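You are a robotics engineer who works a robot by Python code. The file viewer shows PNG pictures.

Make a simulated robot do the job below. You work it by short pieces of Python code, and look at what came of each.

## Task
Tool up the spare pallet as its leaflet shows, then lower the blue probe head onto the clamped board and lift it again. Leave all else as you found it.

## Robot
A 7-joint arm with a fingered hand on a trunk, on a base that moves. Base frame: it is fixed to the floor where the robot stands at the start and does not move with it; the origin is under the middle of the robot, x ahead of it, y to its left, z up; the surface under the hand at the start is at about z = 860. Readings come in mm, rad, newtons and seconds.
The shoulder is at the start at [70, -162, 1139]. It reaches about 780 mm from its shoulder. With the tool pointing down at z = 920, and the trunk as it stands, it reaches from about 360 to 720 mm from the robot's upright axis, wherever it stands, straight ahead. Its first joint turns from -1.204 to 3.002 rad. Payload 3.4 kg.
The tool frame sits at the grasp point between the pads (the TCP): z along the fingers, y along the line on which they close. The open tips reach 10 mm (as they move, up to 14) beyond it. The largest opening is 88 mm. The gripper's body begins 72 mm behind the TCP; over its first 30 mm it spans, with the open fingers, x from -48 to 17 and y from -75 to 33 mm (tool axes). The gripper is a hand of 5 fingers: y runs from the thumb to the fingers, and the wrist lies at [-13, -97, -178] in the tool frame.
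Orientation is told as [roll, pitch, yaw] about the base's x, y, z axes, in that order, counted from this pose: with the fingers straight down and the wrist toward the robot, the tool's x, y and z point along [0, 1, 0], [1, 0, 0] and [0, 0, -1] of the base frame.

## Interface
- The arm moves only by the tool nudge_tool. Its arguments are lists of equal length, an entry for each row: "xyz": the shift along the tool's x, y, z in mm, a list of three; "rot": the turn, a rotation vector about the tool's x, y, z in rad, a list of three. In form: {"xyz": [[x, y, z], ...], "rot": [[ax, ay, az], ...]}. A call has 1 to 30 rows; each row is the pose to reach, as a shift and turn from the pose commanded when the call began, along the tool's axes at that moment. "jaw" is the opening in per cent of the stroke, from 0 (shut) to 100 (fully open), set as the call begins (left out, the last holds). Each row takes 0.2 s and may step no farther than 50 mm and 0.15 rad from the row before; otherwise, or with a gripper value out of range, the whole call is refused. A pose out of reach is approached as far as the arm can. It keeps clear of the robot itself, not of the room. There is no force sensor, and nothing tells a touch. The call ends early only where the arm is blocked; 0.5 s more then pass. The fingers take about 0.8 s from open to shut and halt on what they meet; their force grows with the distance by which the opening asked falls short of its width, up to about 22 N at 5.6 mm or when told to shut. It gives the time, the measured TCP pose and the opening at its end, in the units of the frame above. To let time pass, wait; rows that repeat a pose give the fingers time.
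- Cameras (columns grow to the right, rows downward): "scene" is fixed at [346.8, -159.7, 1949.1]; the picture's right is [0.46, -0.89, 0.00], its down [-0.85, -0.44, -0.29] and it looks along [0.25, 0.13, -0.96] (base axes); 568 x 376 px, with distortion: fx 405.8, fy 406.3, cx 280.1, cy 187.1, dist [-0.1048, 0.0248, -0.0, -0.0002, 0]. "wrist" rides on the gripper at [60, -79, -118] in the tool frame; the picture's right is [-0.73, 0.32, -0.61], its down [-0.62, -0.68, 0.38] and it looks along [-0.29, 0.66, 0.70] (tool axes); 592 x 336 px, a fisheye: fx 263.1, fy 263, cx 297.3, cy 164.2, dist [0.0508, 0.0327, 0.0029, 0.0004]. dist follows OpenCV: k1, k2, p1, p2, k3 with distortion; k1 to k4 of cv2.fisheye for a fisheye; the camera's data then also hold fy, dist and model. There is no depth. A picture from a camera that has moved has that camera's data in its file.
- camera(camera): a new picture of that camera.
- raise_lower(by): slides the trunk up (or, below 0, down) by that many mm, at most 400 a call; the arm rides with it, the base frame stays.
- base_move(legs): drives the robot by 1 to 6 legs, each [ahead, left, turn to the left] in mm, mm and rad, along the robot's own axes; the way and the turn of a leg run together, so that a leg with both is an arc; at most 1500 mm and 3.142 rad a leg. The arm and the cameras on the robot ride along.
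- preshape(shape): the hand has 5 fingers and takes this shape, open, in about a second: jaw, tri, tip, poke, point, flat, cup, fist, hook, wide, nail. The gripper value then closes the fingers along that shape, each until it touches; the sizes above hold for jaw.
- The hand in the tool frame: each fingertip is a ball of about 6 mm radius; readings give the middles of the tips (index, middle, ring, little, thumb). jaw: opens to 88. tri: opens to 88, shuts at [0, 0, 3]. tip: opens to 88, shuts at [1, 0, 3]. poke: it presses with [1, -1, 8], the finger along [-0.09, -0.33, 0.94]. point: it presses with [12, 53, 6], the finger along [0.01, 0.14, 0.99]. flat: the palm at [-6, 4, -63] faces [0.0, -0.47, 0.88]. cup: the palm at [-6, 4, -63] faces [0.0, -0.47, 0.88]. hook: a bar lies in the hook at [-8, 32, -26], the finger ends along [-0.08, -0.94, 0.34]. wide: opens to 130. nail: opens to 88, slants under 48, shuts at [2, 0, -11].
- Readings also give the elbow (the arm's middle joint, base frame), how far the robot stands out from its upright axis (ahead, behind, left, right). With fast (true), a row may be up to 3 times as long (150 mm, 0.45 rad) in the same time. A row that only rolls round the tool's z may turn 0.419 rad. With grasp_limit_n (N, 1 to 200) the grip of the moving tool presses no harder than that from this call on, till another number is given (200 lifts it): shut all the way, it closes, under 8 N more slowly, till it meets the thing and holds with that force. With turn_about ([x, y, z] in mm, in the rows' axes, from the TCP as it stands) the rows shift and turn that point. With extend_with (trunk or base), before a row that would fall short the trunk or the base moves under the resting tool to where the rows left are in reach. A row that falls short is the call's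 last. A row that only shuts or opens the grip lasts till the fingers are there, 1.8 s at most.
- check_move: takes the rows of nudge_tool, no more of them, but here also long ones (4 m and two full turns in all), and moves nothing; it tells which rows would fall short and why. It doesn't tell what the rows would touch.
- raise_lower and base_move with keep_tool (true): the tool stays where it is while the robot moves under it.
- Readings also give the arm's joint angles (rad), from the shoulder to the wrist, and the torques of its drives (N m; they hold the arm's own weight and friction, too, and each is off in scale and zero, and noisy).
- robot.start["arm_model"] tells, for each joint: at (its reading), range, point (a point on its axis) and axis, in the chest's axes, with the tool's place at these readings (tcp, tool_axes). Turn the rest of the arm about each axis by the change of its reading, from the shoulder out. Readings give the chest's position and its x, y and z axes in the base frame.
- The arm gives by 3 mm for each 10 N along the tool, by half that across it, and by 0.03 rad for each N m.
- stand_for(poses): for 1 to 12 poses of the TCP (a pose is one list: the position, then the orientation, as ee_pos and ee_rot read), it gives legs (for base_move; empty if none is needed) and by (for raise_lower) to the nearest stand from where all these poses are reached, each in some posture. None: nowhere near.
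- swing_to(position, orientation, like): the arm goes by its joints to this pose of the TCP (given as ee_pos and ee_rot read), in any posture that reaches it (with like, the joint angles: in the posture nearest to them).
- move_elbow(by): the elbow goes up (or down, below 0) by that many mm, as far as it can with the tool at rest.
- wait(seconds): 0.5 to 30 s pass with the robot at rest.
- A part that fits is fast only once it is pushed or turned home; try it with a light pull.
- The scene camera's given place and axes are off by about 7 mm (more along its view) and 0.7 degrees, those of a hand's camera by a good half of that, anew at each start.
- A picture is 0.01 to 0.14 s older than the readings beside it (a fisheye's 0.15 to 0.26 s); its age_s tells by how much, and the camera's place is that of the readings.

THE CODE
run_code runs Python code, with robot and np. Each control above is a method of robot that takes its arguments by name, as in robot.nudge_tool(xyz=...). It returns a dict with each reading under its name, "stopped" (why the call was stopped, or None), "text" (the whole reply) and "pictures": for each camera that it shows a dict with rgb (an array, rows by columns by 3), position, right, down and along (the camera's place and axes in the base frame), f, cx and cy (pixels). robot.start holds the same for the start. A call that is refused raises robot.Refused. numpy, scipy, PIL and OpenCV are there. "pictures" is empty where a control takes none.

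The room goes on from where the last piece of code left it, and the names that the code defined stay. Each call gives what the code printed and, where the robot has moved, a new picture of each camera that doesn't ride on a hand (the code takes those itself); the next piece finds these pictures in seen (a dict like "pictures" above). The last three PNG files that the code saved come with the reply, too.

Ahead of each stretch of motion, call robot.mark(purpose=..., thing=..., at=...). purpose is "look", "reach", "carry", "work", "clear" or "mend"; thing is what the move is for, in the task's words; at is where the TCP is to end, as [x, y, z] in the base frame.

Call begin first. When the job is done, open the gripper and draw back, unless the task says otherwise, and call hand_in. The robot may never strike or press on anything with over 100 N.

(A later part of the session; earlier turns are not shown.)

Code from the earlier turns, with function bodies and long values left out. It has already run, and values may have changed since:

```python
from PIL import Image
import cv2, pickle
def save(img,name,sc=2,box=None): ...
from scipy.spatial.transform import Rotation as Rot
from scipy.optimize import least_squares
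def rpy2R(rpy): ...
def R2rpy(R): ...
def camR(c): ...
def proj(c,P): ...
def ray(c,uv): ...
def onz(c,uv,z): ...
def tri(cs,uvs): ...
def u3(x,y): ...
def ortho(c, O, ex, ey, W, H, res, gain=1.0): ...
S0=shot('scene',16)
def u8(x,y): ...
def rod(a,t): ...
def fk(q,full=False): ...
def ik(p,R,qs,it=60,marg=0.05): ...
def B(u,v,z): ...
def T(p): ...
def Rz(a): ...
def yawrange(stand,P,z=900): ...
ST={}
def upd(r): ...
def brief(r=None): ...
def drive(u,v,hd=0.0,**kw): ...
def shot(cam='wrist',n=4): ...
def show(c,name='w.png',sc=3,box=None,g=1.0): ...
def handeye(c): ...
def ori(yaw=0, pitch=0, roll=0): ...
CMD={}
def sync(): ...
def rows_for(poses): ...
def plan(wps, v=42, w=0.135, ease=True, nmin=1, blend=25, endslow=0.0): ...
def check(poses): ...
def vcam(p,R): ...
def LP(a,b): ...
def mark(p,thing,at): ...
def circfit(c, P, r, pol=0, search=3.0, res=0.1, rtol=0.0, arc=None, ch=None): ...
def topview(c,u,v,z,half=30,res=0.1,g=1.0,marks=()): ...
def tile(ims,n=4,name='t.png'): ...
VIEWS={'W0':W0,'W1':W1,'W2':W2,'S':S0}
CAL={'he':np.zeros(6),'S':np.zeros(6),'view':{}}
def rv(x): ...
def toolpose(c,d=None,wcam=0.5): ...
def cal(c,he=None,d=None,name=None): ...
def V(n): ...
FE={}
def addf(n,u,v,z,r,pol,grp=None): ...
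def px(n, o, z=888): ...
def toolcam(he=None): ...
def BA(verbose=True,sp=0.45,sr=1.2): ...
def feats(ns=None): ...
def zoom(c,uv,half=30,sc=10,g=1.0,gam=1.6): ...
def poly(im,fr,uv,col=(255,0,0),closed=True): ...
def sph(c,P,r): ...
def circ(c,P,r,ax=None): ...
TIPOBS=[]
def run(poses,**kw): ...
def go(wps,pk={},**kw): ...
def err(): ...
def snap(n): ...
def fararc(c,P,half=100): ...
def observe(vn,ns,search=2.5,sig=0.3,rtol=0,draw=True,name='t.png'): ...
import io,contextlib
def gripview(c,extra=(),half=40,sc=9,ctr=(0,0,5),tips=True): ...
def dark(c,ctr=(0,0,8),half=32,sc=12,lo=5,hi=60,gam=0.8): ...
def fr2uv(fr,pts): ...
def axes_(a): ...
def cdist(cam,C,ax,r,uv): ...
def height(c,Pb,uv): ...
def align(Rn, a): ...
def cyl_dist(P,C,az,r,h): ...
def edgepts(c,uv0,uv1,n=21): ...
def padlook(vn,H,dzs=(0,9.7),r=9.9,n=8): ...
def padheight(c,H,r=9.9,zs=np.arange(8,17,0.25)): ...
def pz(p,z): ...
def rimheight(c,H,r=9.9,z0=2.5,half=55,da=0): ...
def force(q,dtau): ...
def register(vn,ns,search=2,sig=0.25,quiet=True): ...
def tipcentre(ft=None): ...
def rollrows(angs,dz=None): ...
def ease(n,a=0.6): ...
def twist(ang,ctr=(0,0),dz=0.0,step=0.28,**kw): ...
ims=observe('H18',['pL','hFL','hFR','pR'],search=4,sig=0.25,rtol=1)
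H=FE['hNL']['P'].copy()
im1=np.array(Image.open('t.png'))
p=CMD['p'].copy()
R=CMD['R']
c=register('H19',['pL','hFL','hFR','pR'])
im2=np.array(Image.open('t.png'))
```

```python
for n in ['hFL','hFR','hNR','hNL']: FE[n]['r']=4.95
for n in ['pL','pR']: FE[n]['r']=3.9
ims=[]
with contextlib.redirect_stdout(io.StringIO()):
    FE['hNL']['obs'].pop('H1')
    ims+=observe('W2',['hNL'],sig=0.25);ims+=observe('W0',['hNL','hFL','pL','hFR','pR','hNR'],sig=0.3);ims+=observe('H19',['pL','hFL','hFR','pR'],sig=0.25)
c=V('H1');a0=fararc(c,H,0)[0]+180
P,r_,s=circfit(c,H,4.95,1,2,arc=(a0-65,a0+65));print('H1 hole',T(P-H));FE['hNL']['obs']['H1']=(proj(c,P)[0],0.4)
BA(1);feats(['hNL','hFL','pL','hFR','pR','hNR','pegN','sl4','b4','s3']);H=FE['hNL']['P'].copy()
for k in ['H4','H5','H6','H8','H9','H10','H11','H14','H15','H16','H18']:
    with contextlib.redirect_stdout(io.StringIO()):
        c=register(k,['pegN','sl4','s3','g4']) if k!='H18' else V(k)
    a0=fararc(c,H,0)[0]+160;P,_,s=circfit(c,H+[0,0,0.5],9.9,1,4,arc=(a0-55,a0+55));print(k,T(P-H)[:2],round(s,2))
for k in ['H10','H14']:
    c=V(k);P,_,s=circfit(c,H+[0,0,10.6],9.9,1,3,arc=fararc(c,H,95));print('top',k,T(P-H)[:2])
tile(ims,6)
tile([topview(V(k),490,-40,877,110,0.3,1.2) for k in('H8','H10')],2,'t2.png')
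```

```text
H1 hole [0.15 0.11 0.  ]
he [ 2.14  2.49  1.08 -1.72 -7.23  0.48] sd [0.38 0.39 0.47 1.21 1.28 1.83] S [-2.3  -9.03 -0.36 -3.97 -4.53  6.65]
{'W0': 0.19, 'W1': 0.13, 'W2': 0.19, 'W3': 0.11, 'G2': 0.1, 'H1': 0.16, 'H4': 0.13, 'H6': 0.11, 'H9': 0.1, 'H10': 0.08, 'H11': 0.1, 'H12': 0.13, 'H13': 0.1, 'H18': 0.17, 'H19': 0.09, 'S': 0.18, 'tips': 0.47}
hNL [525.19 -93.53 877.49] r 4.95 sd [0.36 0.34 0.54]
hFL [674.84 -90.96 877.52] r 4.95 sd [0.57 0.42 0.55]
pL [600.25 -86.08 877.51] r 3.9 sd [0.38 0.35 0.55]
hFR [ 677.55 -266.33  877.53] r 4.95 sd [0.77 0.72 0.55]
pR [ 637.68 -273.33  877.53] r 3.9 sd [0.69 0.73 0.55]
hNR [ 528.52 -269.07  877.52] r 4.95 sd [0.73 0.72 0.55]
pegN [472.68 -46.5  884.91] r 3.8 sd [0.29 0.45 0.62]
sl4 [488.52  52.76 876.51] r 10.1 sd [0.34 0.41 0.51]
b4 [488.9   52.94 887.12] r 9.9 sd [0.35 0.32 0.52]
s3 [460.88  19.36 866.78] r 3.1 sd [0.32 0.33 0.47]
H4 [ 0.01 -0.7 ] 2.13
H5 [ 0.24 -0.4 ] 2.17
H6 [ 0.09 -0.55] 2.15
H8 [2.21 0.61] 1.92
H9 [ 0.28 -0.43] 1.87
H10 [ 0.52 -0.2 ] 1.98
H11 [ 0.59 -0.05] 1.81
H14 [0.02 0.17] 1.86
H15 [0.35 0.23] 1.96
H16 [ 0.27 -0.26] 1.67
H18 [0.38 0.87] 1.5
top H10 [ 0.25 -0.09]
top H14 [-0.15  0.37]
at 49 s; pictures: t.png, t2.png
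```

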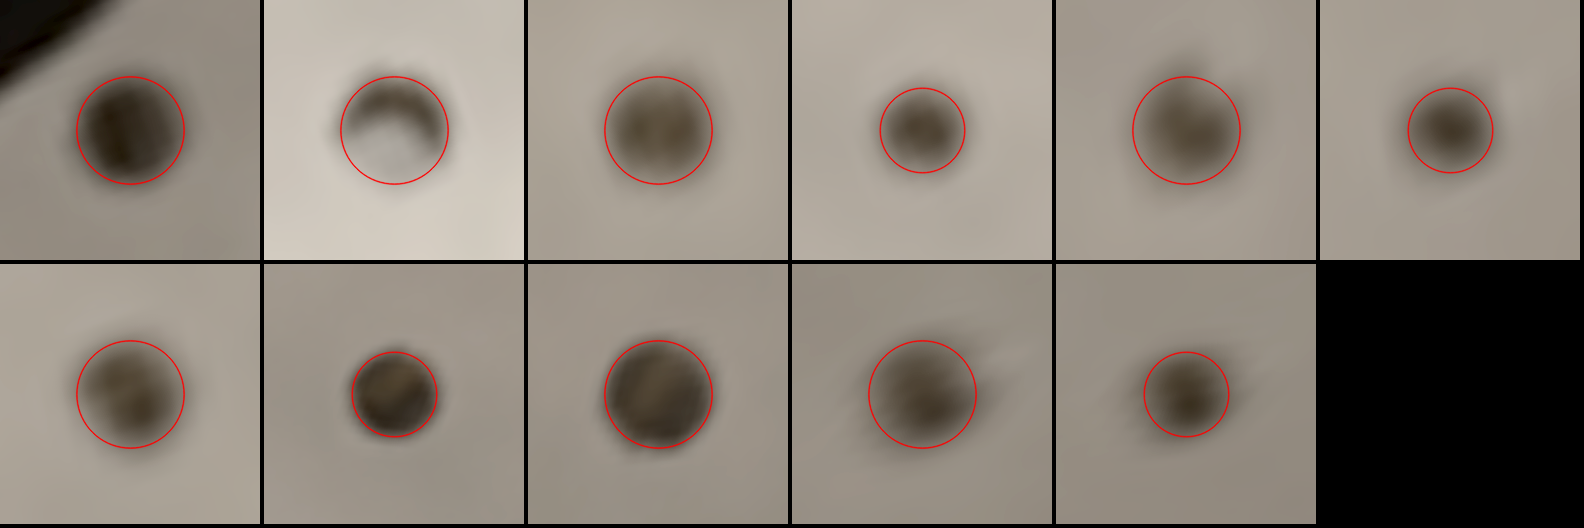

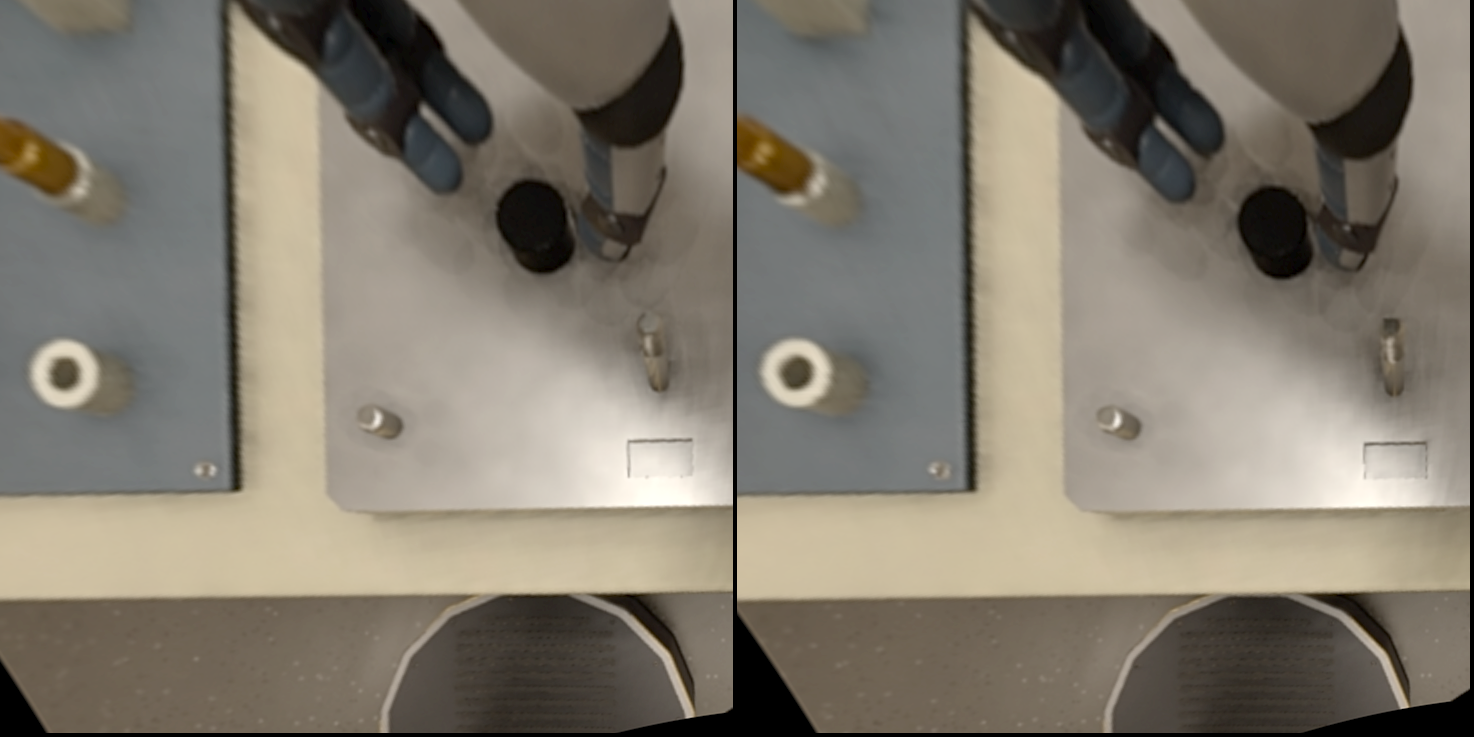

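```python
p=CMD['p'].copy();R=CMD['R']
run([(pz(p,889),R),(pz(p,886),R),(pz(p,883.5),R)],grasp_limit_n=7)
brief()
g=FE['b3']['P'];R1=ori(15)
mark('clear','black pad 1',pz(p,925))
run([(pz(p,886),R),(pz(p,888),R),(pz(p,896),R)],jaw=38)
mark('reach','black pad 2',g)
go([(pz(p,935)+B(0,10,0),R),(B(490,60,935),ori(0)),(pz(g,925),R1),(pz(g,907),R1)])
brief();c=snap('P2');show(c)
ims=observe('P2',['b3','b2','b1','n3','n2','g1','g2','g3'],sig=0.25);BA();tile(ims,4)
c=V('P2');print(T(c['tp']),T(CMD['p']),T(FE['b3']['P']))
```

```text
t 49.7 T [524.36 -92.77 884.8 ] rpyT [  0.06  -0.34 -54.53] w 13.7 stop None q [ 1.75  0.56 -2.51  2.2   0.86 -1.42  2.82] chest [ 122.05  107.37 1228.  ]
t 53.8 T [488.01 114.29 906.2 ] rpyT [-0.17  0.17 15.19] w 34.0 stop None q [ 1.71  0.23 -2.35  2.33  0.48 -1.28  2.22] chest [ 123.61  108.19 1225.3 ]
P2 b3 d [ 0.04 -0.48] r 9.9 s 1.57
P2 b2 d [-0.71 -0.39] r 9.9 s 1.8
P2 b1 d [-1.51 -0.09] r 9.9 s 1.95
P2 n3 d [-1.48  0.5 ] r 12.7 s 0.96
P2 n2 d [-2.08  0.22] r 12.7 s 0.96
P2 g1 d [-2.18  1.38] r 3.0 s 1.67
P2 g2 d [-1.5   1.36] r 3.0 s 1.7
P2 g3 d [-1.49  1.4 ] r 3.0 s 0.4
he [ 1.99  2.49  1.08 -1.89 -6.36  0.25] sd [0.37 0.39 0.47 1.18 1.24 1.69] S [-2.33 -9.93 -0.64 -3.21 -4.72  7.34]
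{'W0': 0.19, 'W1': 0.13, 'W2': 0.19, 'W3': 0.11, 'G2': 0.1, 'H1': 0.17, 'H4': 0.14, 'H6': 0.11, 'H9': 0.1, 'H10': 0.07, 'H11': 0.1, 'H12': 0.14, 'H13': 0.11, 'H18': 0.17, 'H19': 0.09, 'P2': 0.16, 'S': 0.18, 'tips': 0.46}
[488.16 113.89 906.59] [488.01 113.35 907.  ] [487.87 113.19 887.44]
at 54 s; pictures: scene, w.png, t.png
```

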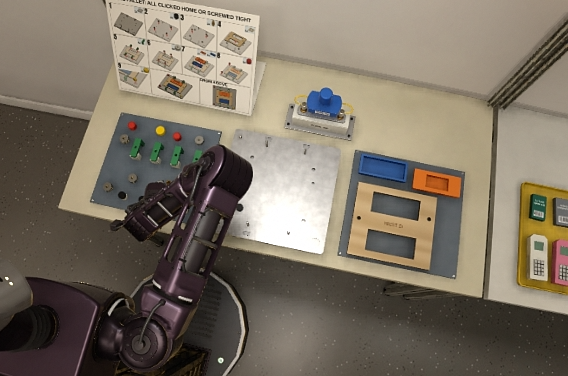

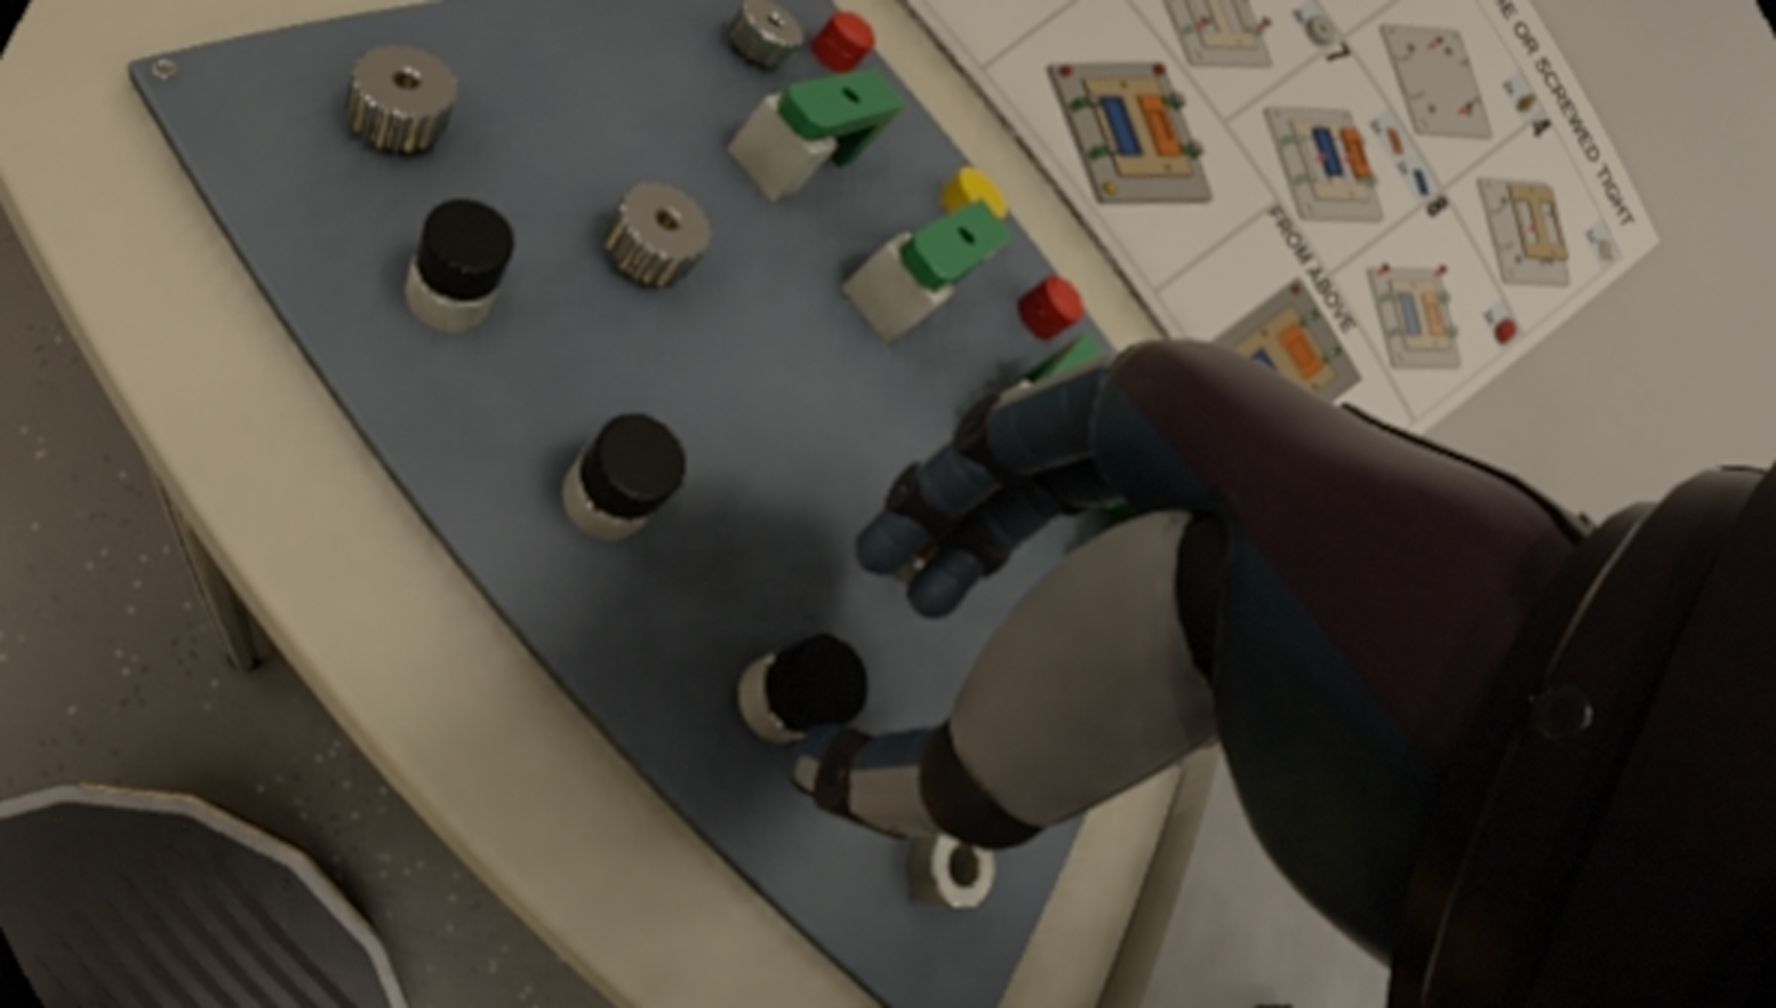

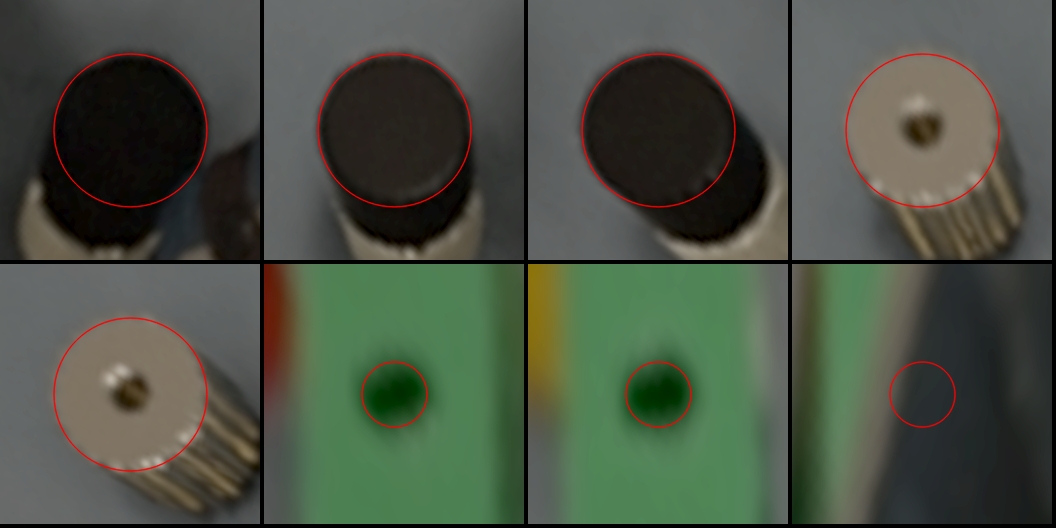

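```python
FE['g3']['obs'].pop('P2')
HAND=np.array([(800,560),(940,420),(1100,320),(1200,320),(1560,470),(1776,430),(1776,1008),(1380,1008),(1200,800),(1000,880),(870,880),(760,800),(780,680)],np.float32)/3
def visible(c,P,m=6):
    q=(P-c['position'])@camR(c)
    if q[2]<20: return False
    uv=proj(c,P)[0]
    return m<uv[0]<592-m and m<uv[1]<336-m and cv2.pointPolygonTest(HAND,(float(uv[0]),float(uv[1])),True)<-m
def hold(**kw): return run([(CMD['p'],CMD['R'])],**kw)
def descend(p,R=None,v=9,**kw):
    R=CMD['R'] if R is None else R
    return run(plan([(p,R)],v=v,w=0.1),**kw)
c=V('P2');R=CMD['R'];bias=c['tp']-CMD['p'];g=FE['b3']['P']-R@np.array([0.8,0.2,0])
descend(g-bias*[0.6,0.6,0]+[0,0,-0.3])
hold(jaw=0,grasp_limit_n=5);brief();print(ST['fingertips'],tipcentre())
c=snap('P2g');tile([gripview(c,[(FE['b3']['P'],9.9)])],1,'t2.png')
H=FE['hFR']['P'];R2=ori(-5);ph=pz(H-R2@np.array([0.8,0.2,0]),904)
mark('carry','black pad 2',pz(H,888))
p=CMD['p']
go([(p+[0,0,22],R),(p+B(10,-25,52),R),(pz(ph+B(-25,45,0),940),R2),(pz(ph,920),R2),(ph,R2)],pk=dict(v=40,blend=14))
brief();print(ST['fingertips'],tipcentre())
VIEWS['P2h']=shot(n=8);c=V('P2h');show(c)
im,fr=dark(c,ctr=(0,0,14),half=36,sc=11,lo=0,hi=110,gam=0.6);poly(im,fr,circ(c,H,5));tile([im],1)
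```

```text
t 56.6 T [488.71 112.65 886.7 ] rpyT [-0.17  0.17 15.08] w 13.3 stop None q [ 1.65  0.23 -2.38  2.29  0.42 -1.28  2.23] chest [ 123.34  107.95 1225.5 ]
[[7.2, 12.4, 4.4], [-8.0, 12.0, 3.9], [-21.1, -5.9, -49.6], [-29.5, -7.6, -55.1], [-0.4, -14.6, 2.9]] (array([-0.08, -0.12]), np.float64(14.481988706980514))
t 59.8 T [ 677.55 -267.89  904.5 ] rpyT [ 0.06  0.11 -5.09] w 11.0 stop None q [ 1.57  1.1  -2.11  1.44  1.11 -0.5   0.83] chest [ 123.53  106.35 1229.1 ]
[[7.2, 12.5, 3.1], [-7.6, 10.2, 4.1], [-20.5, -3.8, -53.9], [-30.6, -4.9, -57.1], [0.1, -15.3, 2.9]] (array([ 1.7, -0.9]), np.float64(14.486049752737555))
at 60 s; pictures: scene, t2.png, w.png, t.png
```

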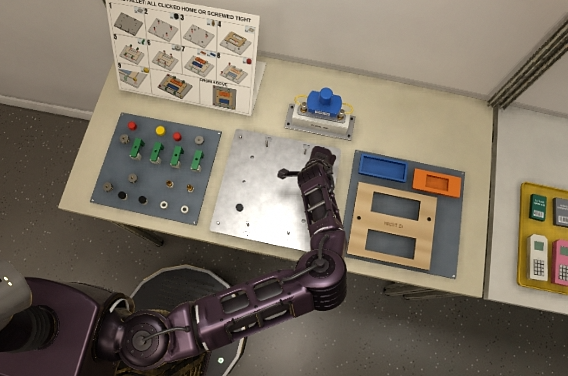

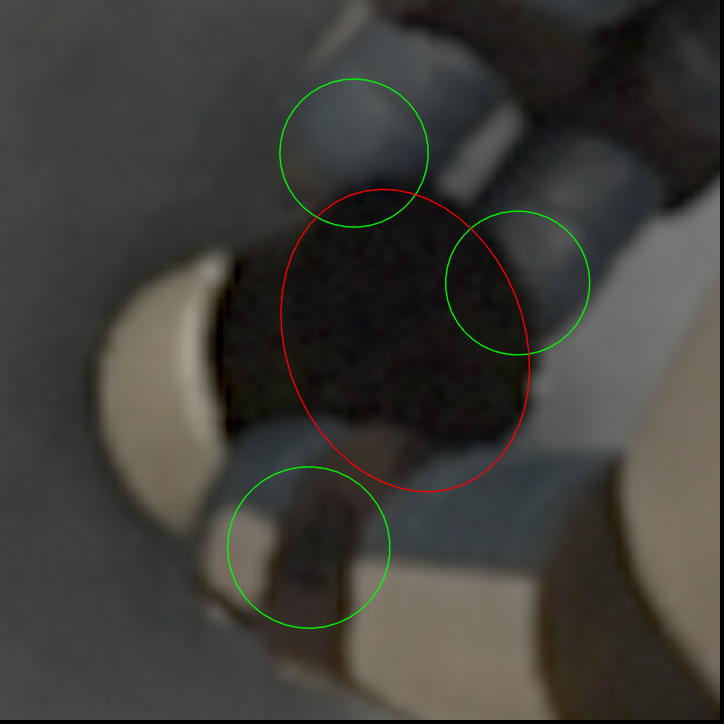

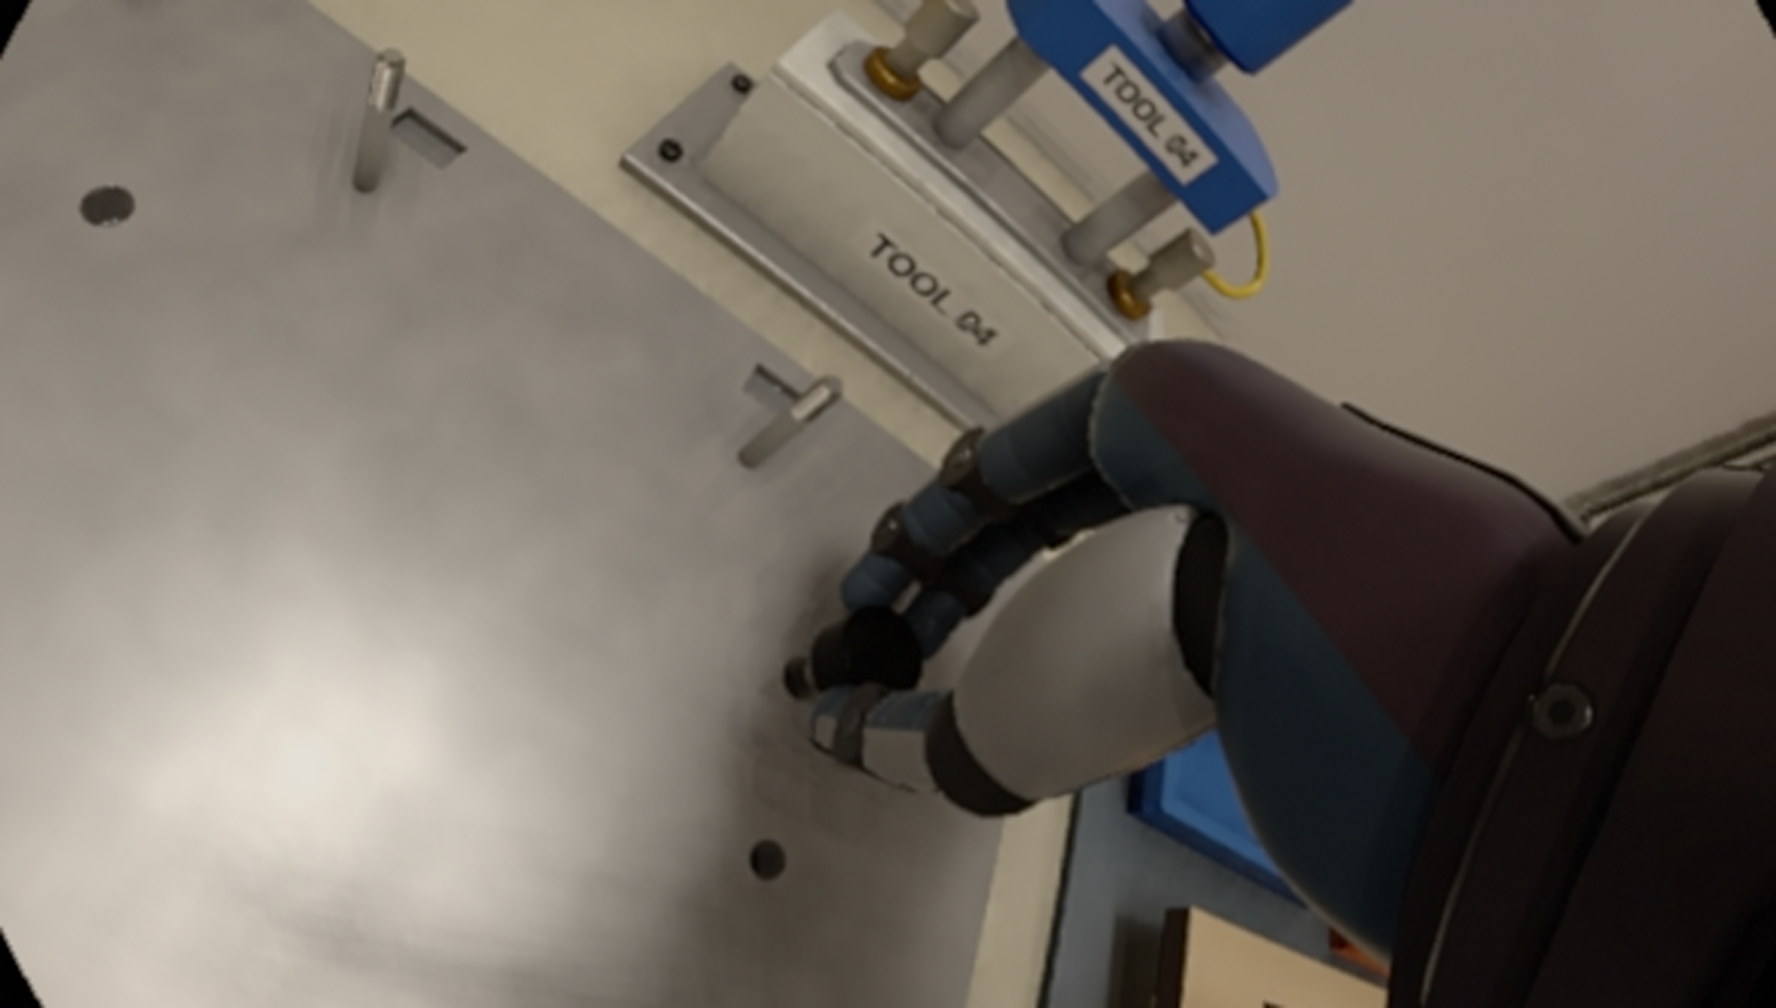

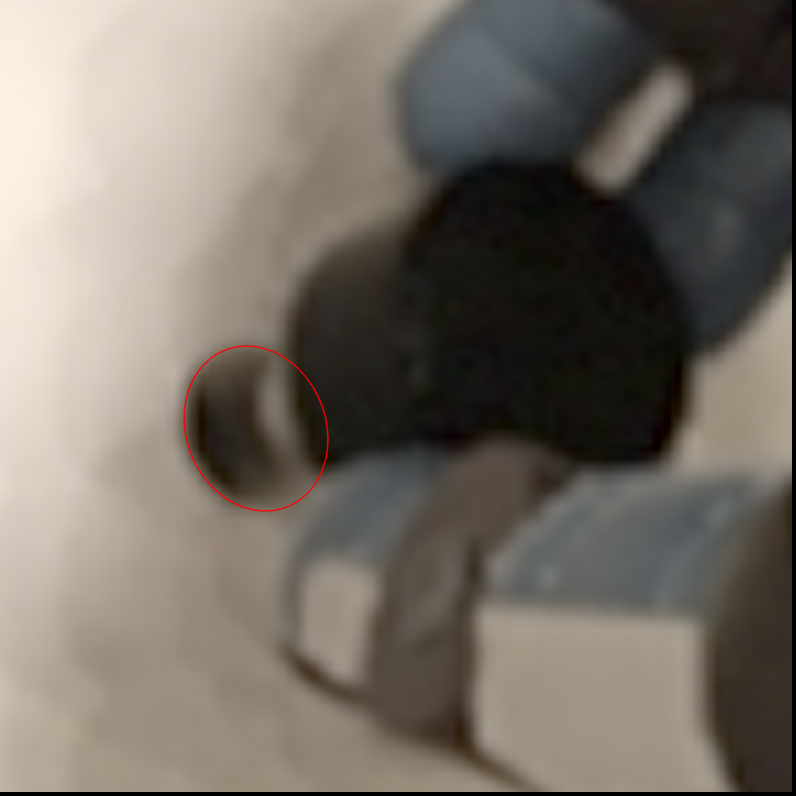

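```python
def inhand_pad(c,ztop,r=9.9,h=10.1):
    # horizontal circles: lower rim (near side) and top rim (far side)
    C=c['tp']+c['tR']@np.array([0.8,0,ztop]);a=fararc(c,C,0)[0]
    Pb,_,sb=circfit(c,C-[0,0,h],r,1,3,arc=(a+180-70,a+180+20))
    Pt,_,st=circfit(c,C,r,1,3,arc=(a-70,a+75))
    return Pt,Pb,st,sb
ims=observe('P2h',['hFL','pR'],sig=0.25)
c=V('P2h');a0=fararc(c,H,0)[0]+180
P,r_,s=circfit(c,H,4.95,1,2,arc=(a0-70,a0+70));FE['hFR']['obs']['P2h']=(proj(c,P)[0],0.3)
BA();c=V('P2h');H=FE['hFR']['P'].copy();feats(['hFR','pR','hFL'])
Pt,Pb,st,sb=inhand_pad(c,-0.6);print('top',T(Pt-H),st,'bot',T(Pb-H),sb,'tp-cmd',T(c['tp']-CMD['p']))
im,fr=dark(c,ctr=(0,0,14),half=36,sc=11,lo=0,hi=110,gam=0.6);poly(im,fr,circ(c,H,5),(0,0,255));poly(im,fr,circ(c,Pt,9.9));poly(im,fr,circ(c,Pb,9.9))
for L in(9,11): poly(im,fr,circ(c,Pb+(Pb-Pt)*L/10,4.2),(0,255,0))
tile([im],1)
```

```text
P2h hFL d [ 0.06 -3.69] r 4.95 s 2.01
P2h pR d [0.9  0.67] r 3.9 s 1.74
he [ 1.88  2.2   0.56 -1.3  -4.65 -0.69] sd [0.35 0.35 0.45 1.13 1.24 1.4 ] S [ -2.3  -11.13   1.46  -2.81  -4.59   8.42]
{'W0': 0.22, 'W1': 0.14, 'W2': 0.19, 'W3': 0.11, 'G2': 0.1, 'H1': 0.12, 'H4': 0.14, 'H6': 0.11, 'H9': 0.09, 'H10': 0.07, 'H11': 0.1, 'H12': 0.13, 'H13': 0.11, 'H18': 0.17, 'H19': 0.13, 'P2': 0.16, 'P2h': 0.12, 'S': 0.17, 'tips': 0.48}
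hFR [ 678.4  -266.68  876.8 ] r 4.95 sd [0.57 0.49 0.53]
pR [ 638.42 -273.39  876.8 ] r 3.9 sd [0.5  0.5  0.53]
hFL [675.81 -91.1  876.74] r 4.95 sd [0.43 0.36 0.53]
top [-1.5  -0.06 29.98] 1.1647007 bot [-1.83 -0.32 19.88] 1.4120691 tp-cmd [-0.66 -0.29  2.17]
at 60 s; pictures: t.png
```

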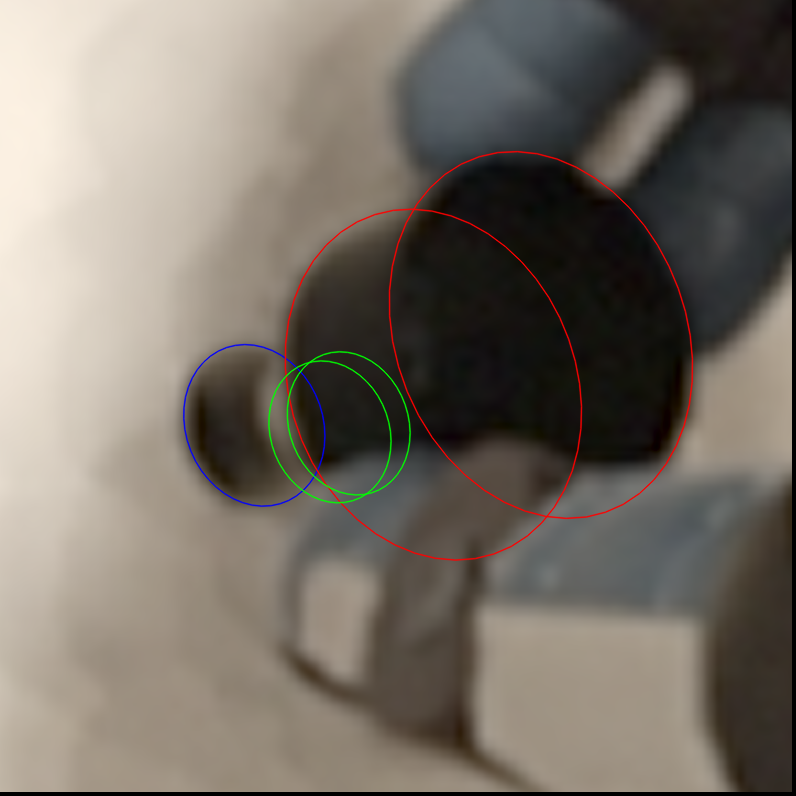

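```python
for k,d in CAL['view'].items(): print(k,d)
for k in ['P2h','P2','H18']:
    cc=V(k);print(k,{n:(proj(cc,f['P'])[0]-f['obs'][k][0]).round(2).tolist() for n,f in FE.items() if k in f['obs']})
tile(ims,2)
```

```text
W0 [-0.13 -0.71  0.33 -0.92 -0.2   0.93]
W1 [-0.01 -1.33  0.55 -1.14 -0.33  1.95]
W2 [ 0.56 -0.14 -0.52 -1.13  0.16  1.41]
W3 [-0.26  0.62  0.84  2.19  0.46 -1.45]
H1 [-0.23  0.4   0.52  0.88 -0.17  0.67]
G2 [-0.5  -0.34 -0.31  0.07  0.17 -0.41]
H4 [ 0.21 -0.21 -0.02 -0.2   0.28  0.1 ]
H6 [ 0.37  0.28  0.11  0.39 -0.41 -0.35]
H8 [ 0.07 -0.08  1.46  1.93  1.86 -1.68]
H9 [-0.32 -0.53 -0.43 -0.47  0.02  0.1 ]
H10 [ 0.54  0.23  0.39  0.23  0.1  -0.66]
H11 [ 0.69 -0.42 -0.    0.28  0.08 -0.26]
H12 [-1.24  0.18 -0.46 -0.67  0.32  0.11]
H13 [ 0.13  0.08 -0.18 -0.19  0.05 -0.39]
H14 [-0.37 -0.1   0.23  0.33 -0.04 -0.04]
H15 [-0.14 -0.07 -0.29 -0.32 -0.16 -0.09]
H16 [-0.48  0.01 -0.42 -0.07 -0.37  0.82]
H17 [-0.19  0.13 -0.11 -0.03 -0.68  0.28]
H18 [ 0.25  0.3  -1.19  2.01  1.34  0.45]
H19 [ 0.05  0.45 -0.63 -0.36  0.26  0.91]
H5 [-0.34  0.35 -0.02  0.23  0.02  0.86]
P2 [ 0.14  0.28 -0.17  0.52 -0.51 -7.61]
P2h [-0.62  0.29  1.95  1.09  0.39 -0.33]
P2h {'hFL': [-0.07, -0.22], 'hFR': [-0.03, 0.03], 'pR': [0.04, 0.15]}
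P2 {'g1': [0.26, 0.1], 'g2': [0.21, 0.01], 'n2': [0.07, 0.11], 'n3': [0.07, 0.03], 'b1': [0.09, -0.07], 'b2': [-0.23, -0.16], 'b3': [-0.32, 0.03]}
H18 {'hFL': [0.01, -0.13], 'pL': [0.11, -0.02], 'hFR': [-0.3, 0.15], 'pR': [-0.3, 0.13]}
at 60 s; pictures: t.png
```

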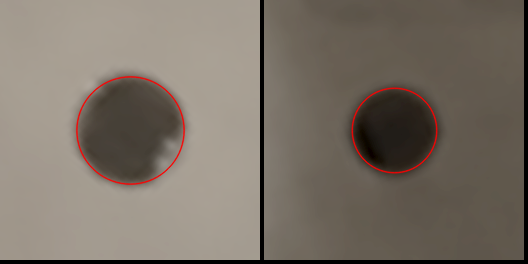

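```python
old=VIEWS['P2h'];r=upd(robot.wait(seconds=0.5));brief()
VIEWS['P2w']=shot(n=8);new=VIEWS['P2w']
print(old['position'],new['position'],old['age_s'],new['age_s'],np.degrees(Rot.from_matrix(camR(new)@camR(old).T).as_rotvec()))
c0,c1=cal(old),cal(new)
for n in['hFL','pR']:
    f=FE[n];print(n,[proj(cc,circfit(cc,f['P'],f['r'],1,4)[0])[0] for cc in(c0,c1)],proj(c0,f['P']),proj(c1,f['P']))
d=np.abs(old['rgbf']-new['rgbf']).mean(2);print(d.mean(),d.max())
```

```text
t 60.3 T [ 677.67 -267.82  904.3 ] rpyT [-0.06  0.11 -5.09] w 11.0 stop None q [ 1.57  1.1  -2.11  1.45  1.1  -0.5   0.83] chest [ 123.68  106.52 1229.  ]
[ 635.   -37.8 1022.1] [ 634.9  -37.6 1021.8] 0.166 0.176 [-0.06 -0.07 -0.01]
hFL [array([35.35, 68.09]), array([33.98, 65.42])] [[33.63 65.53]] [[33.39 65.18]]
pR [array([255.47, 286.13]), array([256.82, 286.59])] [[256.12 286.68]] [[256.26 286.85]]
3.4066799 98.0
at 60 s; pictures: scene
```

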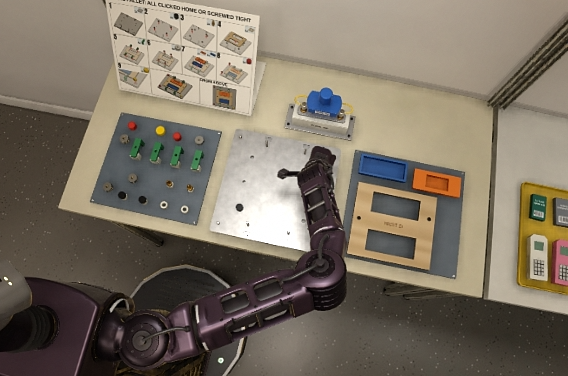

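```python
LOOSE={'W1':3,'W2':2,'W3':4,'H1':3,'H18':4,'P2':6,'G2':2,'H19':2,'H10':2}
for n in FE: FE[n]['obs'].pop('P2h',None)
def BA(verbose=True,sp=0.45,sr=1.0):
    names=[n for n in FE if FE[n]['obs']];vs=[k for k in VIEWS if k[0]!='S' and any(k in FE[n]['obs'] for n in names)]
    grps=sorted({FE[n]['grp'] for n in names if FE[n]['grp']})
    x0=np.r_[CAL['he'],CAL['S'],np.concatenate([CAL['view'].get(k,np.zeros(6)) for k in vs]),np.concatenate([FE[n]['P'] for n in names])]
    o=12+6*len(vs)
    by={k:[i for i,n in enumerate(names) if k in FE[n]['obs']] for k in vs+['S']}
    ob={k:np.array([FE[names[i]]['obs'][k][0] for i in by[k]]) for k in by};sg={k:np.array([FE[names[i]]['obs'][k][1] for i in by[k]])[:,None] for k in by}
    gi=[[i for i,n in enumerate(names) if FE[n]['grp']==g] for g in grps]
    lite={k:{q:VIEWS[k][q] for q in VIEWS[k] if q not in('rgb','rgbf')} for k in vs}
    def vres(k,he,d,P):
        e=proj(cal(lite[k],he,d),P[by[k]])-ob[k];L=LOOSE.get(k,1);return np.r_[(e/sg[k]).ravel(),d[:3]/sp/L,d[3:]/sr/L],e
    tp_=np.array([t[0] for t in TIPOBS]);to_=np.array([t[1] for t in TIPOBS]);ts_=np.array([t[2] for t in TIPOBS])[:,None]
    def res(x,det=False):
        P=x[o:].reshape(-1,3);out=[x[:3]/4,x[3:6]/7,x[6:9]/8,x[9:12]/12];dd={}
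        for j,k in enumerate(vs):
            a,dd[k]=vres(k,x[:6],x[12+6*j:18+6*j],P);out.append(a)
        e=proj(cal(S0,x[6:12]),P[by['S']])-ob['S'];dd['S']=e;out.append((e/sg['S']).ravel())
        e=proj(toolcam(x[:6]),tp_)-to_;dd['tips']=e;out.append((e/ts_).ravel())
        for g in gi: out.append((P[g,2]-P[g,2].mean())/0.1)
        return dd if det else np.concatenate(out)
    from scipy.sparse import lil_matrix
    m=len(res(x0));Sp=np.zeros((m,len(x0)),bool);Sp[np.arange(12),np.arange(12)]=1;i0=12
    for j,k in enumerate(vs+['S']):
        for i in by[k]:
            Sp[i0:i0+2,o+3*i:o+3*i+3]=1
            if k=='S': Sp[i0:i0+2,6:12]=1
            else: Sp[i0:i0+2,:6]=1;Sp[i0:i0+2,12+6*j:18+6*j]=1
            i0+=2
        if k!='S': Sp[i0+np.arange(6),12+6*j+np.arange(6)]=1;i0+=6
    Sp[i0:i0+2*len(TIPOBS),:6]=1;i0+=2*len(TIPOBS)
    for g in gi:
        for i in g: Sp[i0:i0+len(g),o+3*i+2]=1
        i0+=len(g)
    from scipy.optimize._numdiff import approx_derivative,group_columns
    from scipy.sparse import csc_matrix
    Ss=csc_matrix(Sp);gr=group_columns(Ss)
    jac=lambda x: approx_derivative(res,x,method='2-point',abs_step=1e-4,sparsity=(Ss,gr)).toarray()
    r=least_squares(res,x0,jac=jac,loss='soft_l1',f_scale=2,max_nfev=25);x=r.x
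    CAL['he']=x[:6];CAL['S']=x[6:12]
    for j,k in enumerate(vs): CAL['view'][k]=x[12+6*j:18+6*j]
    sd=np.sqrt(np.diag(np.linalg.pinv(r.jac.T@r.jac)))
    for i,n in enumerate(names): FE[n]['P']=x[o+3*i:o+3*i+3];FE[n]['sd']=sd[o+3*i:o+3*i+3]
    if verbose:
        dd=res(x,True);print('he',x[:6],'sd',sd[:6])
        print('bad',{k:round(float(np.sqrt((e**2).mean())),2) for k,e in dd.items() if np.sqrt((e**2).mean())>0.22},'last',vs[-1],CAL['view'][vs[-1]])
ims=observe('P2w',['hFL','pR'],sig=0.2)
c=V('P2w');a0=fararc(c,H,0)[0]+180
P,r_,s=circfit(c,H,4.95,1,2,arc=(a0-70,a0+70));FE['hFR']['obs']['P2w']=(proj(c,P)[0],0.3)
BA();c=V('P2w');H=FE['hFR']['P'].copy();feats(['hFR','pR','hFL','hNL','b2'])
for k in LOOSE: print(k,CAL['view'][k])
Pt,Pb,st,sb=inhand_pad(c,-0.6);print('top',T(Pt-H),st,'bot',T(Pb-H),sb,'tp-cmd',T(c['tp']-CMD['p']))
```

```text
P2w hFL d [ 0.12 -0.34] r 4.95 s 2.03
P2w pR d [ 0.3  -0.37] r 3.9 s 1.73
he [ 2.    2.05  0.66 -2.43 -5.12  0.35] sd [0.39 0.4  0.51 1.39 1.32 1.85]
bad {'tips': 0.49} last P2w [-0.28  0.29  0.2   0.25  0.09 -0.09]
hFR [ 678.43 -266.77  876.71] r 4.95 sd [0.61 0.5  0.61]
pR [ 638.49 -273.54  876.71] r 3.9 sd [0.55 0.49 0.6 ]
hFL [676.01 -90.93 876.7 ] r 4.95 sd [0.54 0.45 0.6 ]
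hNL [525.59 -93.47 876.71] r 4.95 sd [0.42 0.37 0.6 ]
b2 [487.04 173.81 887.77] r 9.9 sd [0.59 0.66 0.6 ]
W1 [-0.01 -1.57  0.59 -0.39 -0.97  2.03]
W2 [ 0.84 -0.01 -0.63 -0.66  0.16  0.73]
W3 [-0.11  0.89  0.85  2.84  1.09 -3.14]
H1 [-0.2   0.56  0.54  1.87 -1.02  1.15]
H18 [ 0.4   0.56 -1.14  4.98  2.53  0.78]
P2 [  0.35   0.56  -0.17  -0.03  -3.21 -11.56]
G2 [-0.36 -0.11 -0.27  0.47  0.26 -1.4 ]
H19 [ 0.33  0.69 -0.91 -0.48  0.26  0.83]
H10 [ 0.55  0.28  0.59  0.15  0.07 -0.75]
top [-1.2   0.   28.14] 1.181229 bot [-1.57 -0.33 18.04] 1.3928773 tp-cmd [-0.25 -0.31  0.25]
at 60 s; pictures: none, as the robot has not moved
```

```python
def settle(ps,n=1): return ps+[ps[-1]]*n
def enter(d,down,gap,**kw):
    p=CMD['p'].copy();R=CMD['R'];q=p+d
    ps=[(p+d*0.8-[0,0,gap*0.2],R),(q-[0,0,gap*0.55],R),(q-[0,0,gap*0.95],R)]
    n=max(1,int(np.ceil((down-gap)/2.5)));ps+=[(q-[0,0,gap+(down-gap)*(i+1)/n],R) for i in range(n)]
    return run(settle(ps),**kw)
def regauto(vn,ns,**kw):
    c=V(vn);return register(vn,[n for n in ns if visible(c,FE[n]['P'],10)],**kw)
enter(B(1.8,0.5,0),10.5,6.5)
VIEWS['P2i']=shot(n=6);c=regauto('P2i',['hFL','pR','pL']);brief();print(ST['fingertips'])
Pt,Pb,st,sb=inhand_pad(c,-0.6);print('top',T(Pt-H),st,'bot',T(Pb-H),sb,'tp-cmd',T(c['tp']-CMD['p']))
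im,fr=dark(c,ctr=(0,0,14),half=36,sc=11,lo=0,hi=110,gam=0.6);poly(im,fr,circ(c,H,5),(0,0,255));poly(im,fr,circ(c,Pt,9.9));poly(im,fr,circ(c,Pb,9.9));tile([im],1)
```

```text
reg P2i [ 0.24 -0.46  0.08 -0.36 -0.02  0.61] res [-0.04  0.06  0.1  -0.06]
t 61.7 T [ 679.13 -266.24  894.7 ] rpyT [-0.06  0.   -5.2 ] w 11.0 stop None q [ 1.54  1.08 -2.11  1.42  1.09 -0.48  0.85] chest [ 123.56  106.45 1229.1 ]
[[7.2, 12.5, 3.1], [-7.6, 10.2, 4.1], [-20.5, -3.8, -53.9], [-30.6, -4.9, -57.1], [0.1, -15.3, 2.9]]
top [ 0.29  0.1  19.06] 1.1402302 bot [-0.62  0.06  8.96] 1.4917848 tp-cmd [-0.57 -0.5   1.67]
at 62 s; pictures: scene, t.png
```

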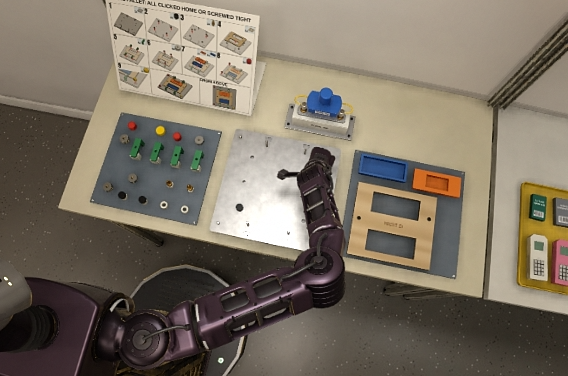

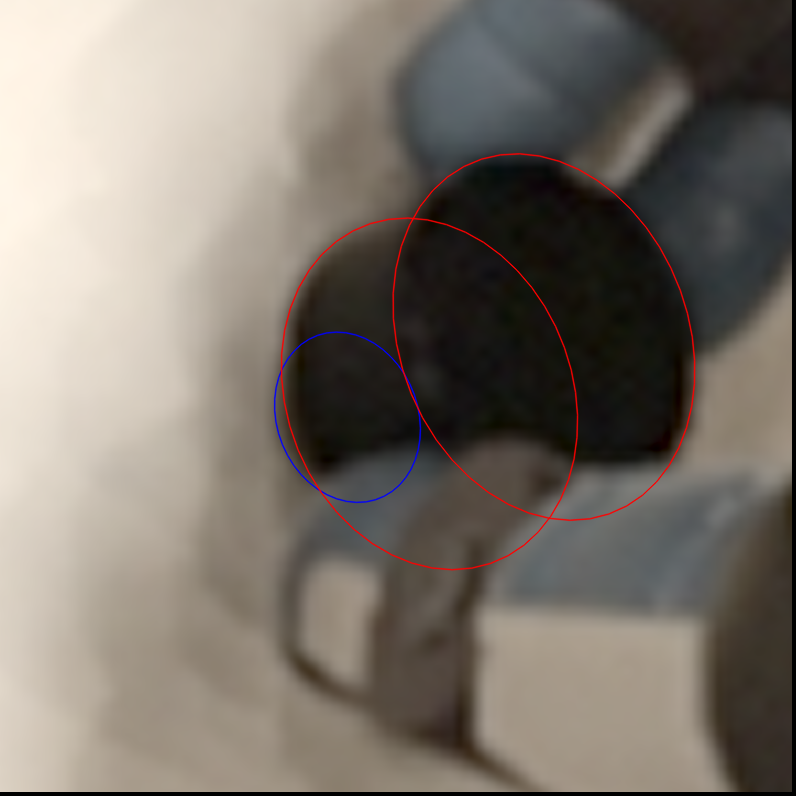

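```python
mark('work','black pad 2',pz(H,887))
p=CMD['p']+B(0.3,0,0);R=CMD['R']
run(settle([(pz(p,890),R),(pz(p,886.5),R),(pz(p,883.5),R),(pz(p,881.5),R)]),grasp_limit_n=7)
VIEWS['P2s']=shot(n=6);c=regauto('P2s',['hFL','pR','pL']);brief();print(ST['fingertips'],ST['joint torques'],rimheight(c,H,da=-20,z0=1),T(c['tp']-CMD['p']))
im1,fr=dark(c,ctr=(0,0,14),half=36,sc=11,lo=0,hi=110,gam=0.6);poly(im1,fr,circ(c,H,9.9))
run(settle([(pz(p,885),R),(pz(p,887),R),(pz(p,889),R),(pz(p,890.5),R)]),grasp_limit_n=1)
VIEWS['P2t']=shot(n=6);c=regauto('P2t',['hFL','pR','pL']);brief();print(ST['fingertips'],ST['joint torques'],rimheight(c,H,da=-20,z0=2),T(c['tp']-CMD['p']))
im2,fr=dark(c,ctr=(0,0,14),half=36,sc=11,lo=0,hi=110,gam=0.6);poly(im2,fr,circ(c,H,9.9));tile([im1,im2],2)
```

```text
reg P2s [-0.2  -0.17 -0.22 -0.22 -0.05  0.24] res [-0.01  0.04]
t 62.7 T [ 679.29 -267.22  887.3 ] rpyT [ 0.06  0.   -5.2 ] w 11.6 stop None q [ 1.51  1.06 -2.1   1.39  1.09 -0.45  0.85] chest [ 120.75  106.79 1229.4 ]
[[8.8, 11.7, 3.1], [-7.6, 10.2, 4.1], [-20.5, -4.0, -54.3], [-30.8, -5.5, -59.1], [1.0, -13.9, 2.9]] [7.18, -0.9, 1.0, -0.37, 0.12, 0.04, -0.07] (1.21, array([0.11, 0.12]), 1.66) [-0.92 -0.65  5.37]
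reg P2t [-0.29 -0.04 -0.12 -0.12 -0.01  0.29] res [-0.03  0.03]
t 64.1 T [ 678.82 -267.4   891.1 ] rpyT [-0.06  0.11 -5.2 ] w 14.2 stop None q [ 1.53  1.07 -2.1   1.41  1.08 -0.47  0.85] chest [ 122.84  105.71 1228.3 ]
[[6.7, 12.7, 2.5], [-7.6, 10.2, 4.1], [-20.0, -5.2, -49.7], [-31.5, -5.4, -53.7], [1.5, -16.5, 3.6]] [10.86, 0.17, 4.14, -0.82, -0.13, 0.4, -0.03] (4.23, array([-0.27, -0.28]), 1.51) [-1.32 -0.59  1.01]
at 64 s; pictures: scene, t.png
```

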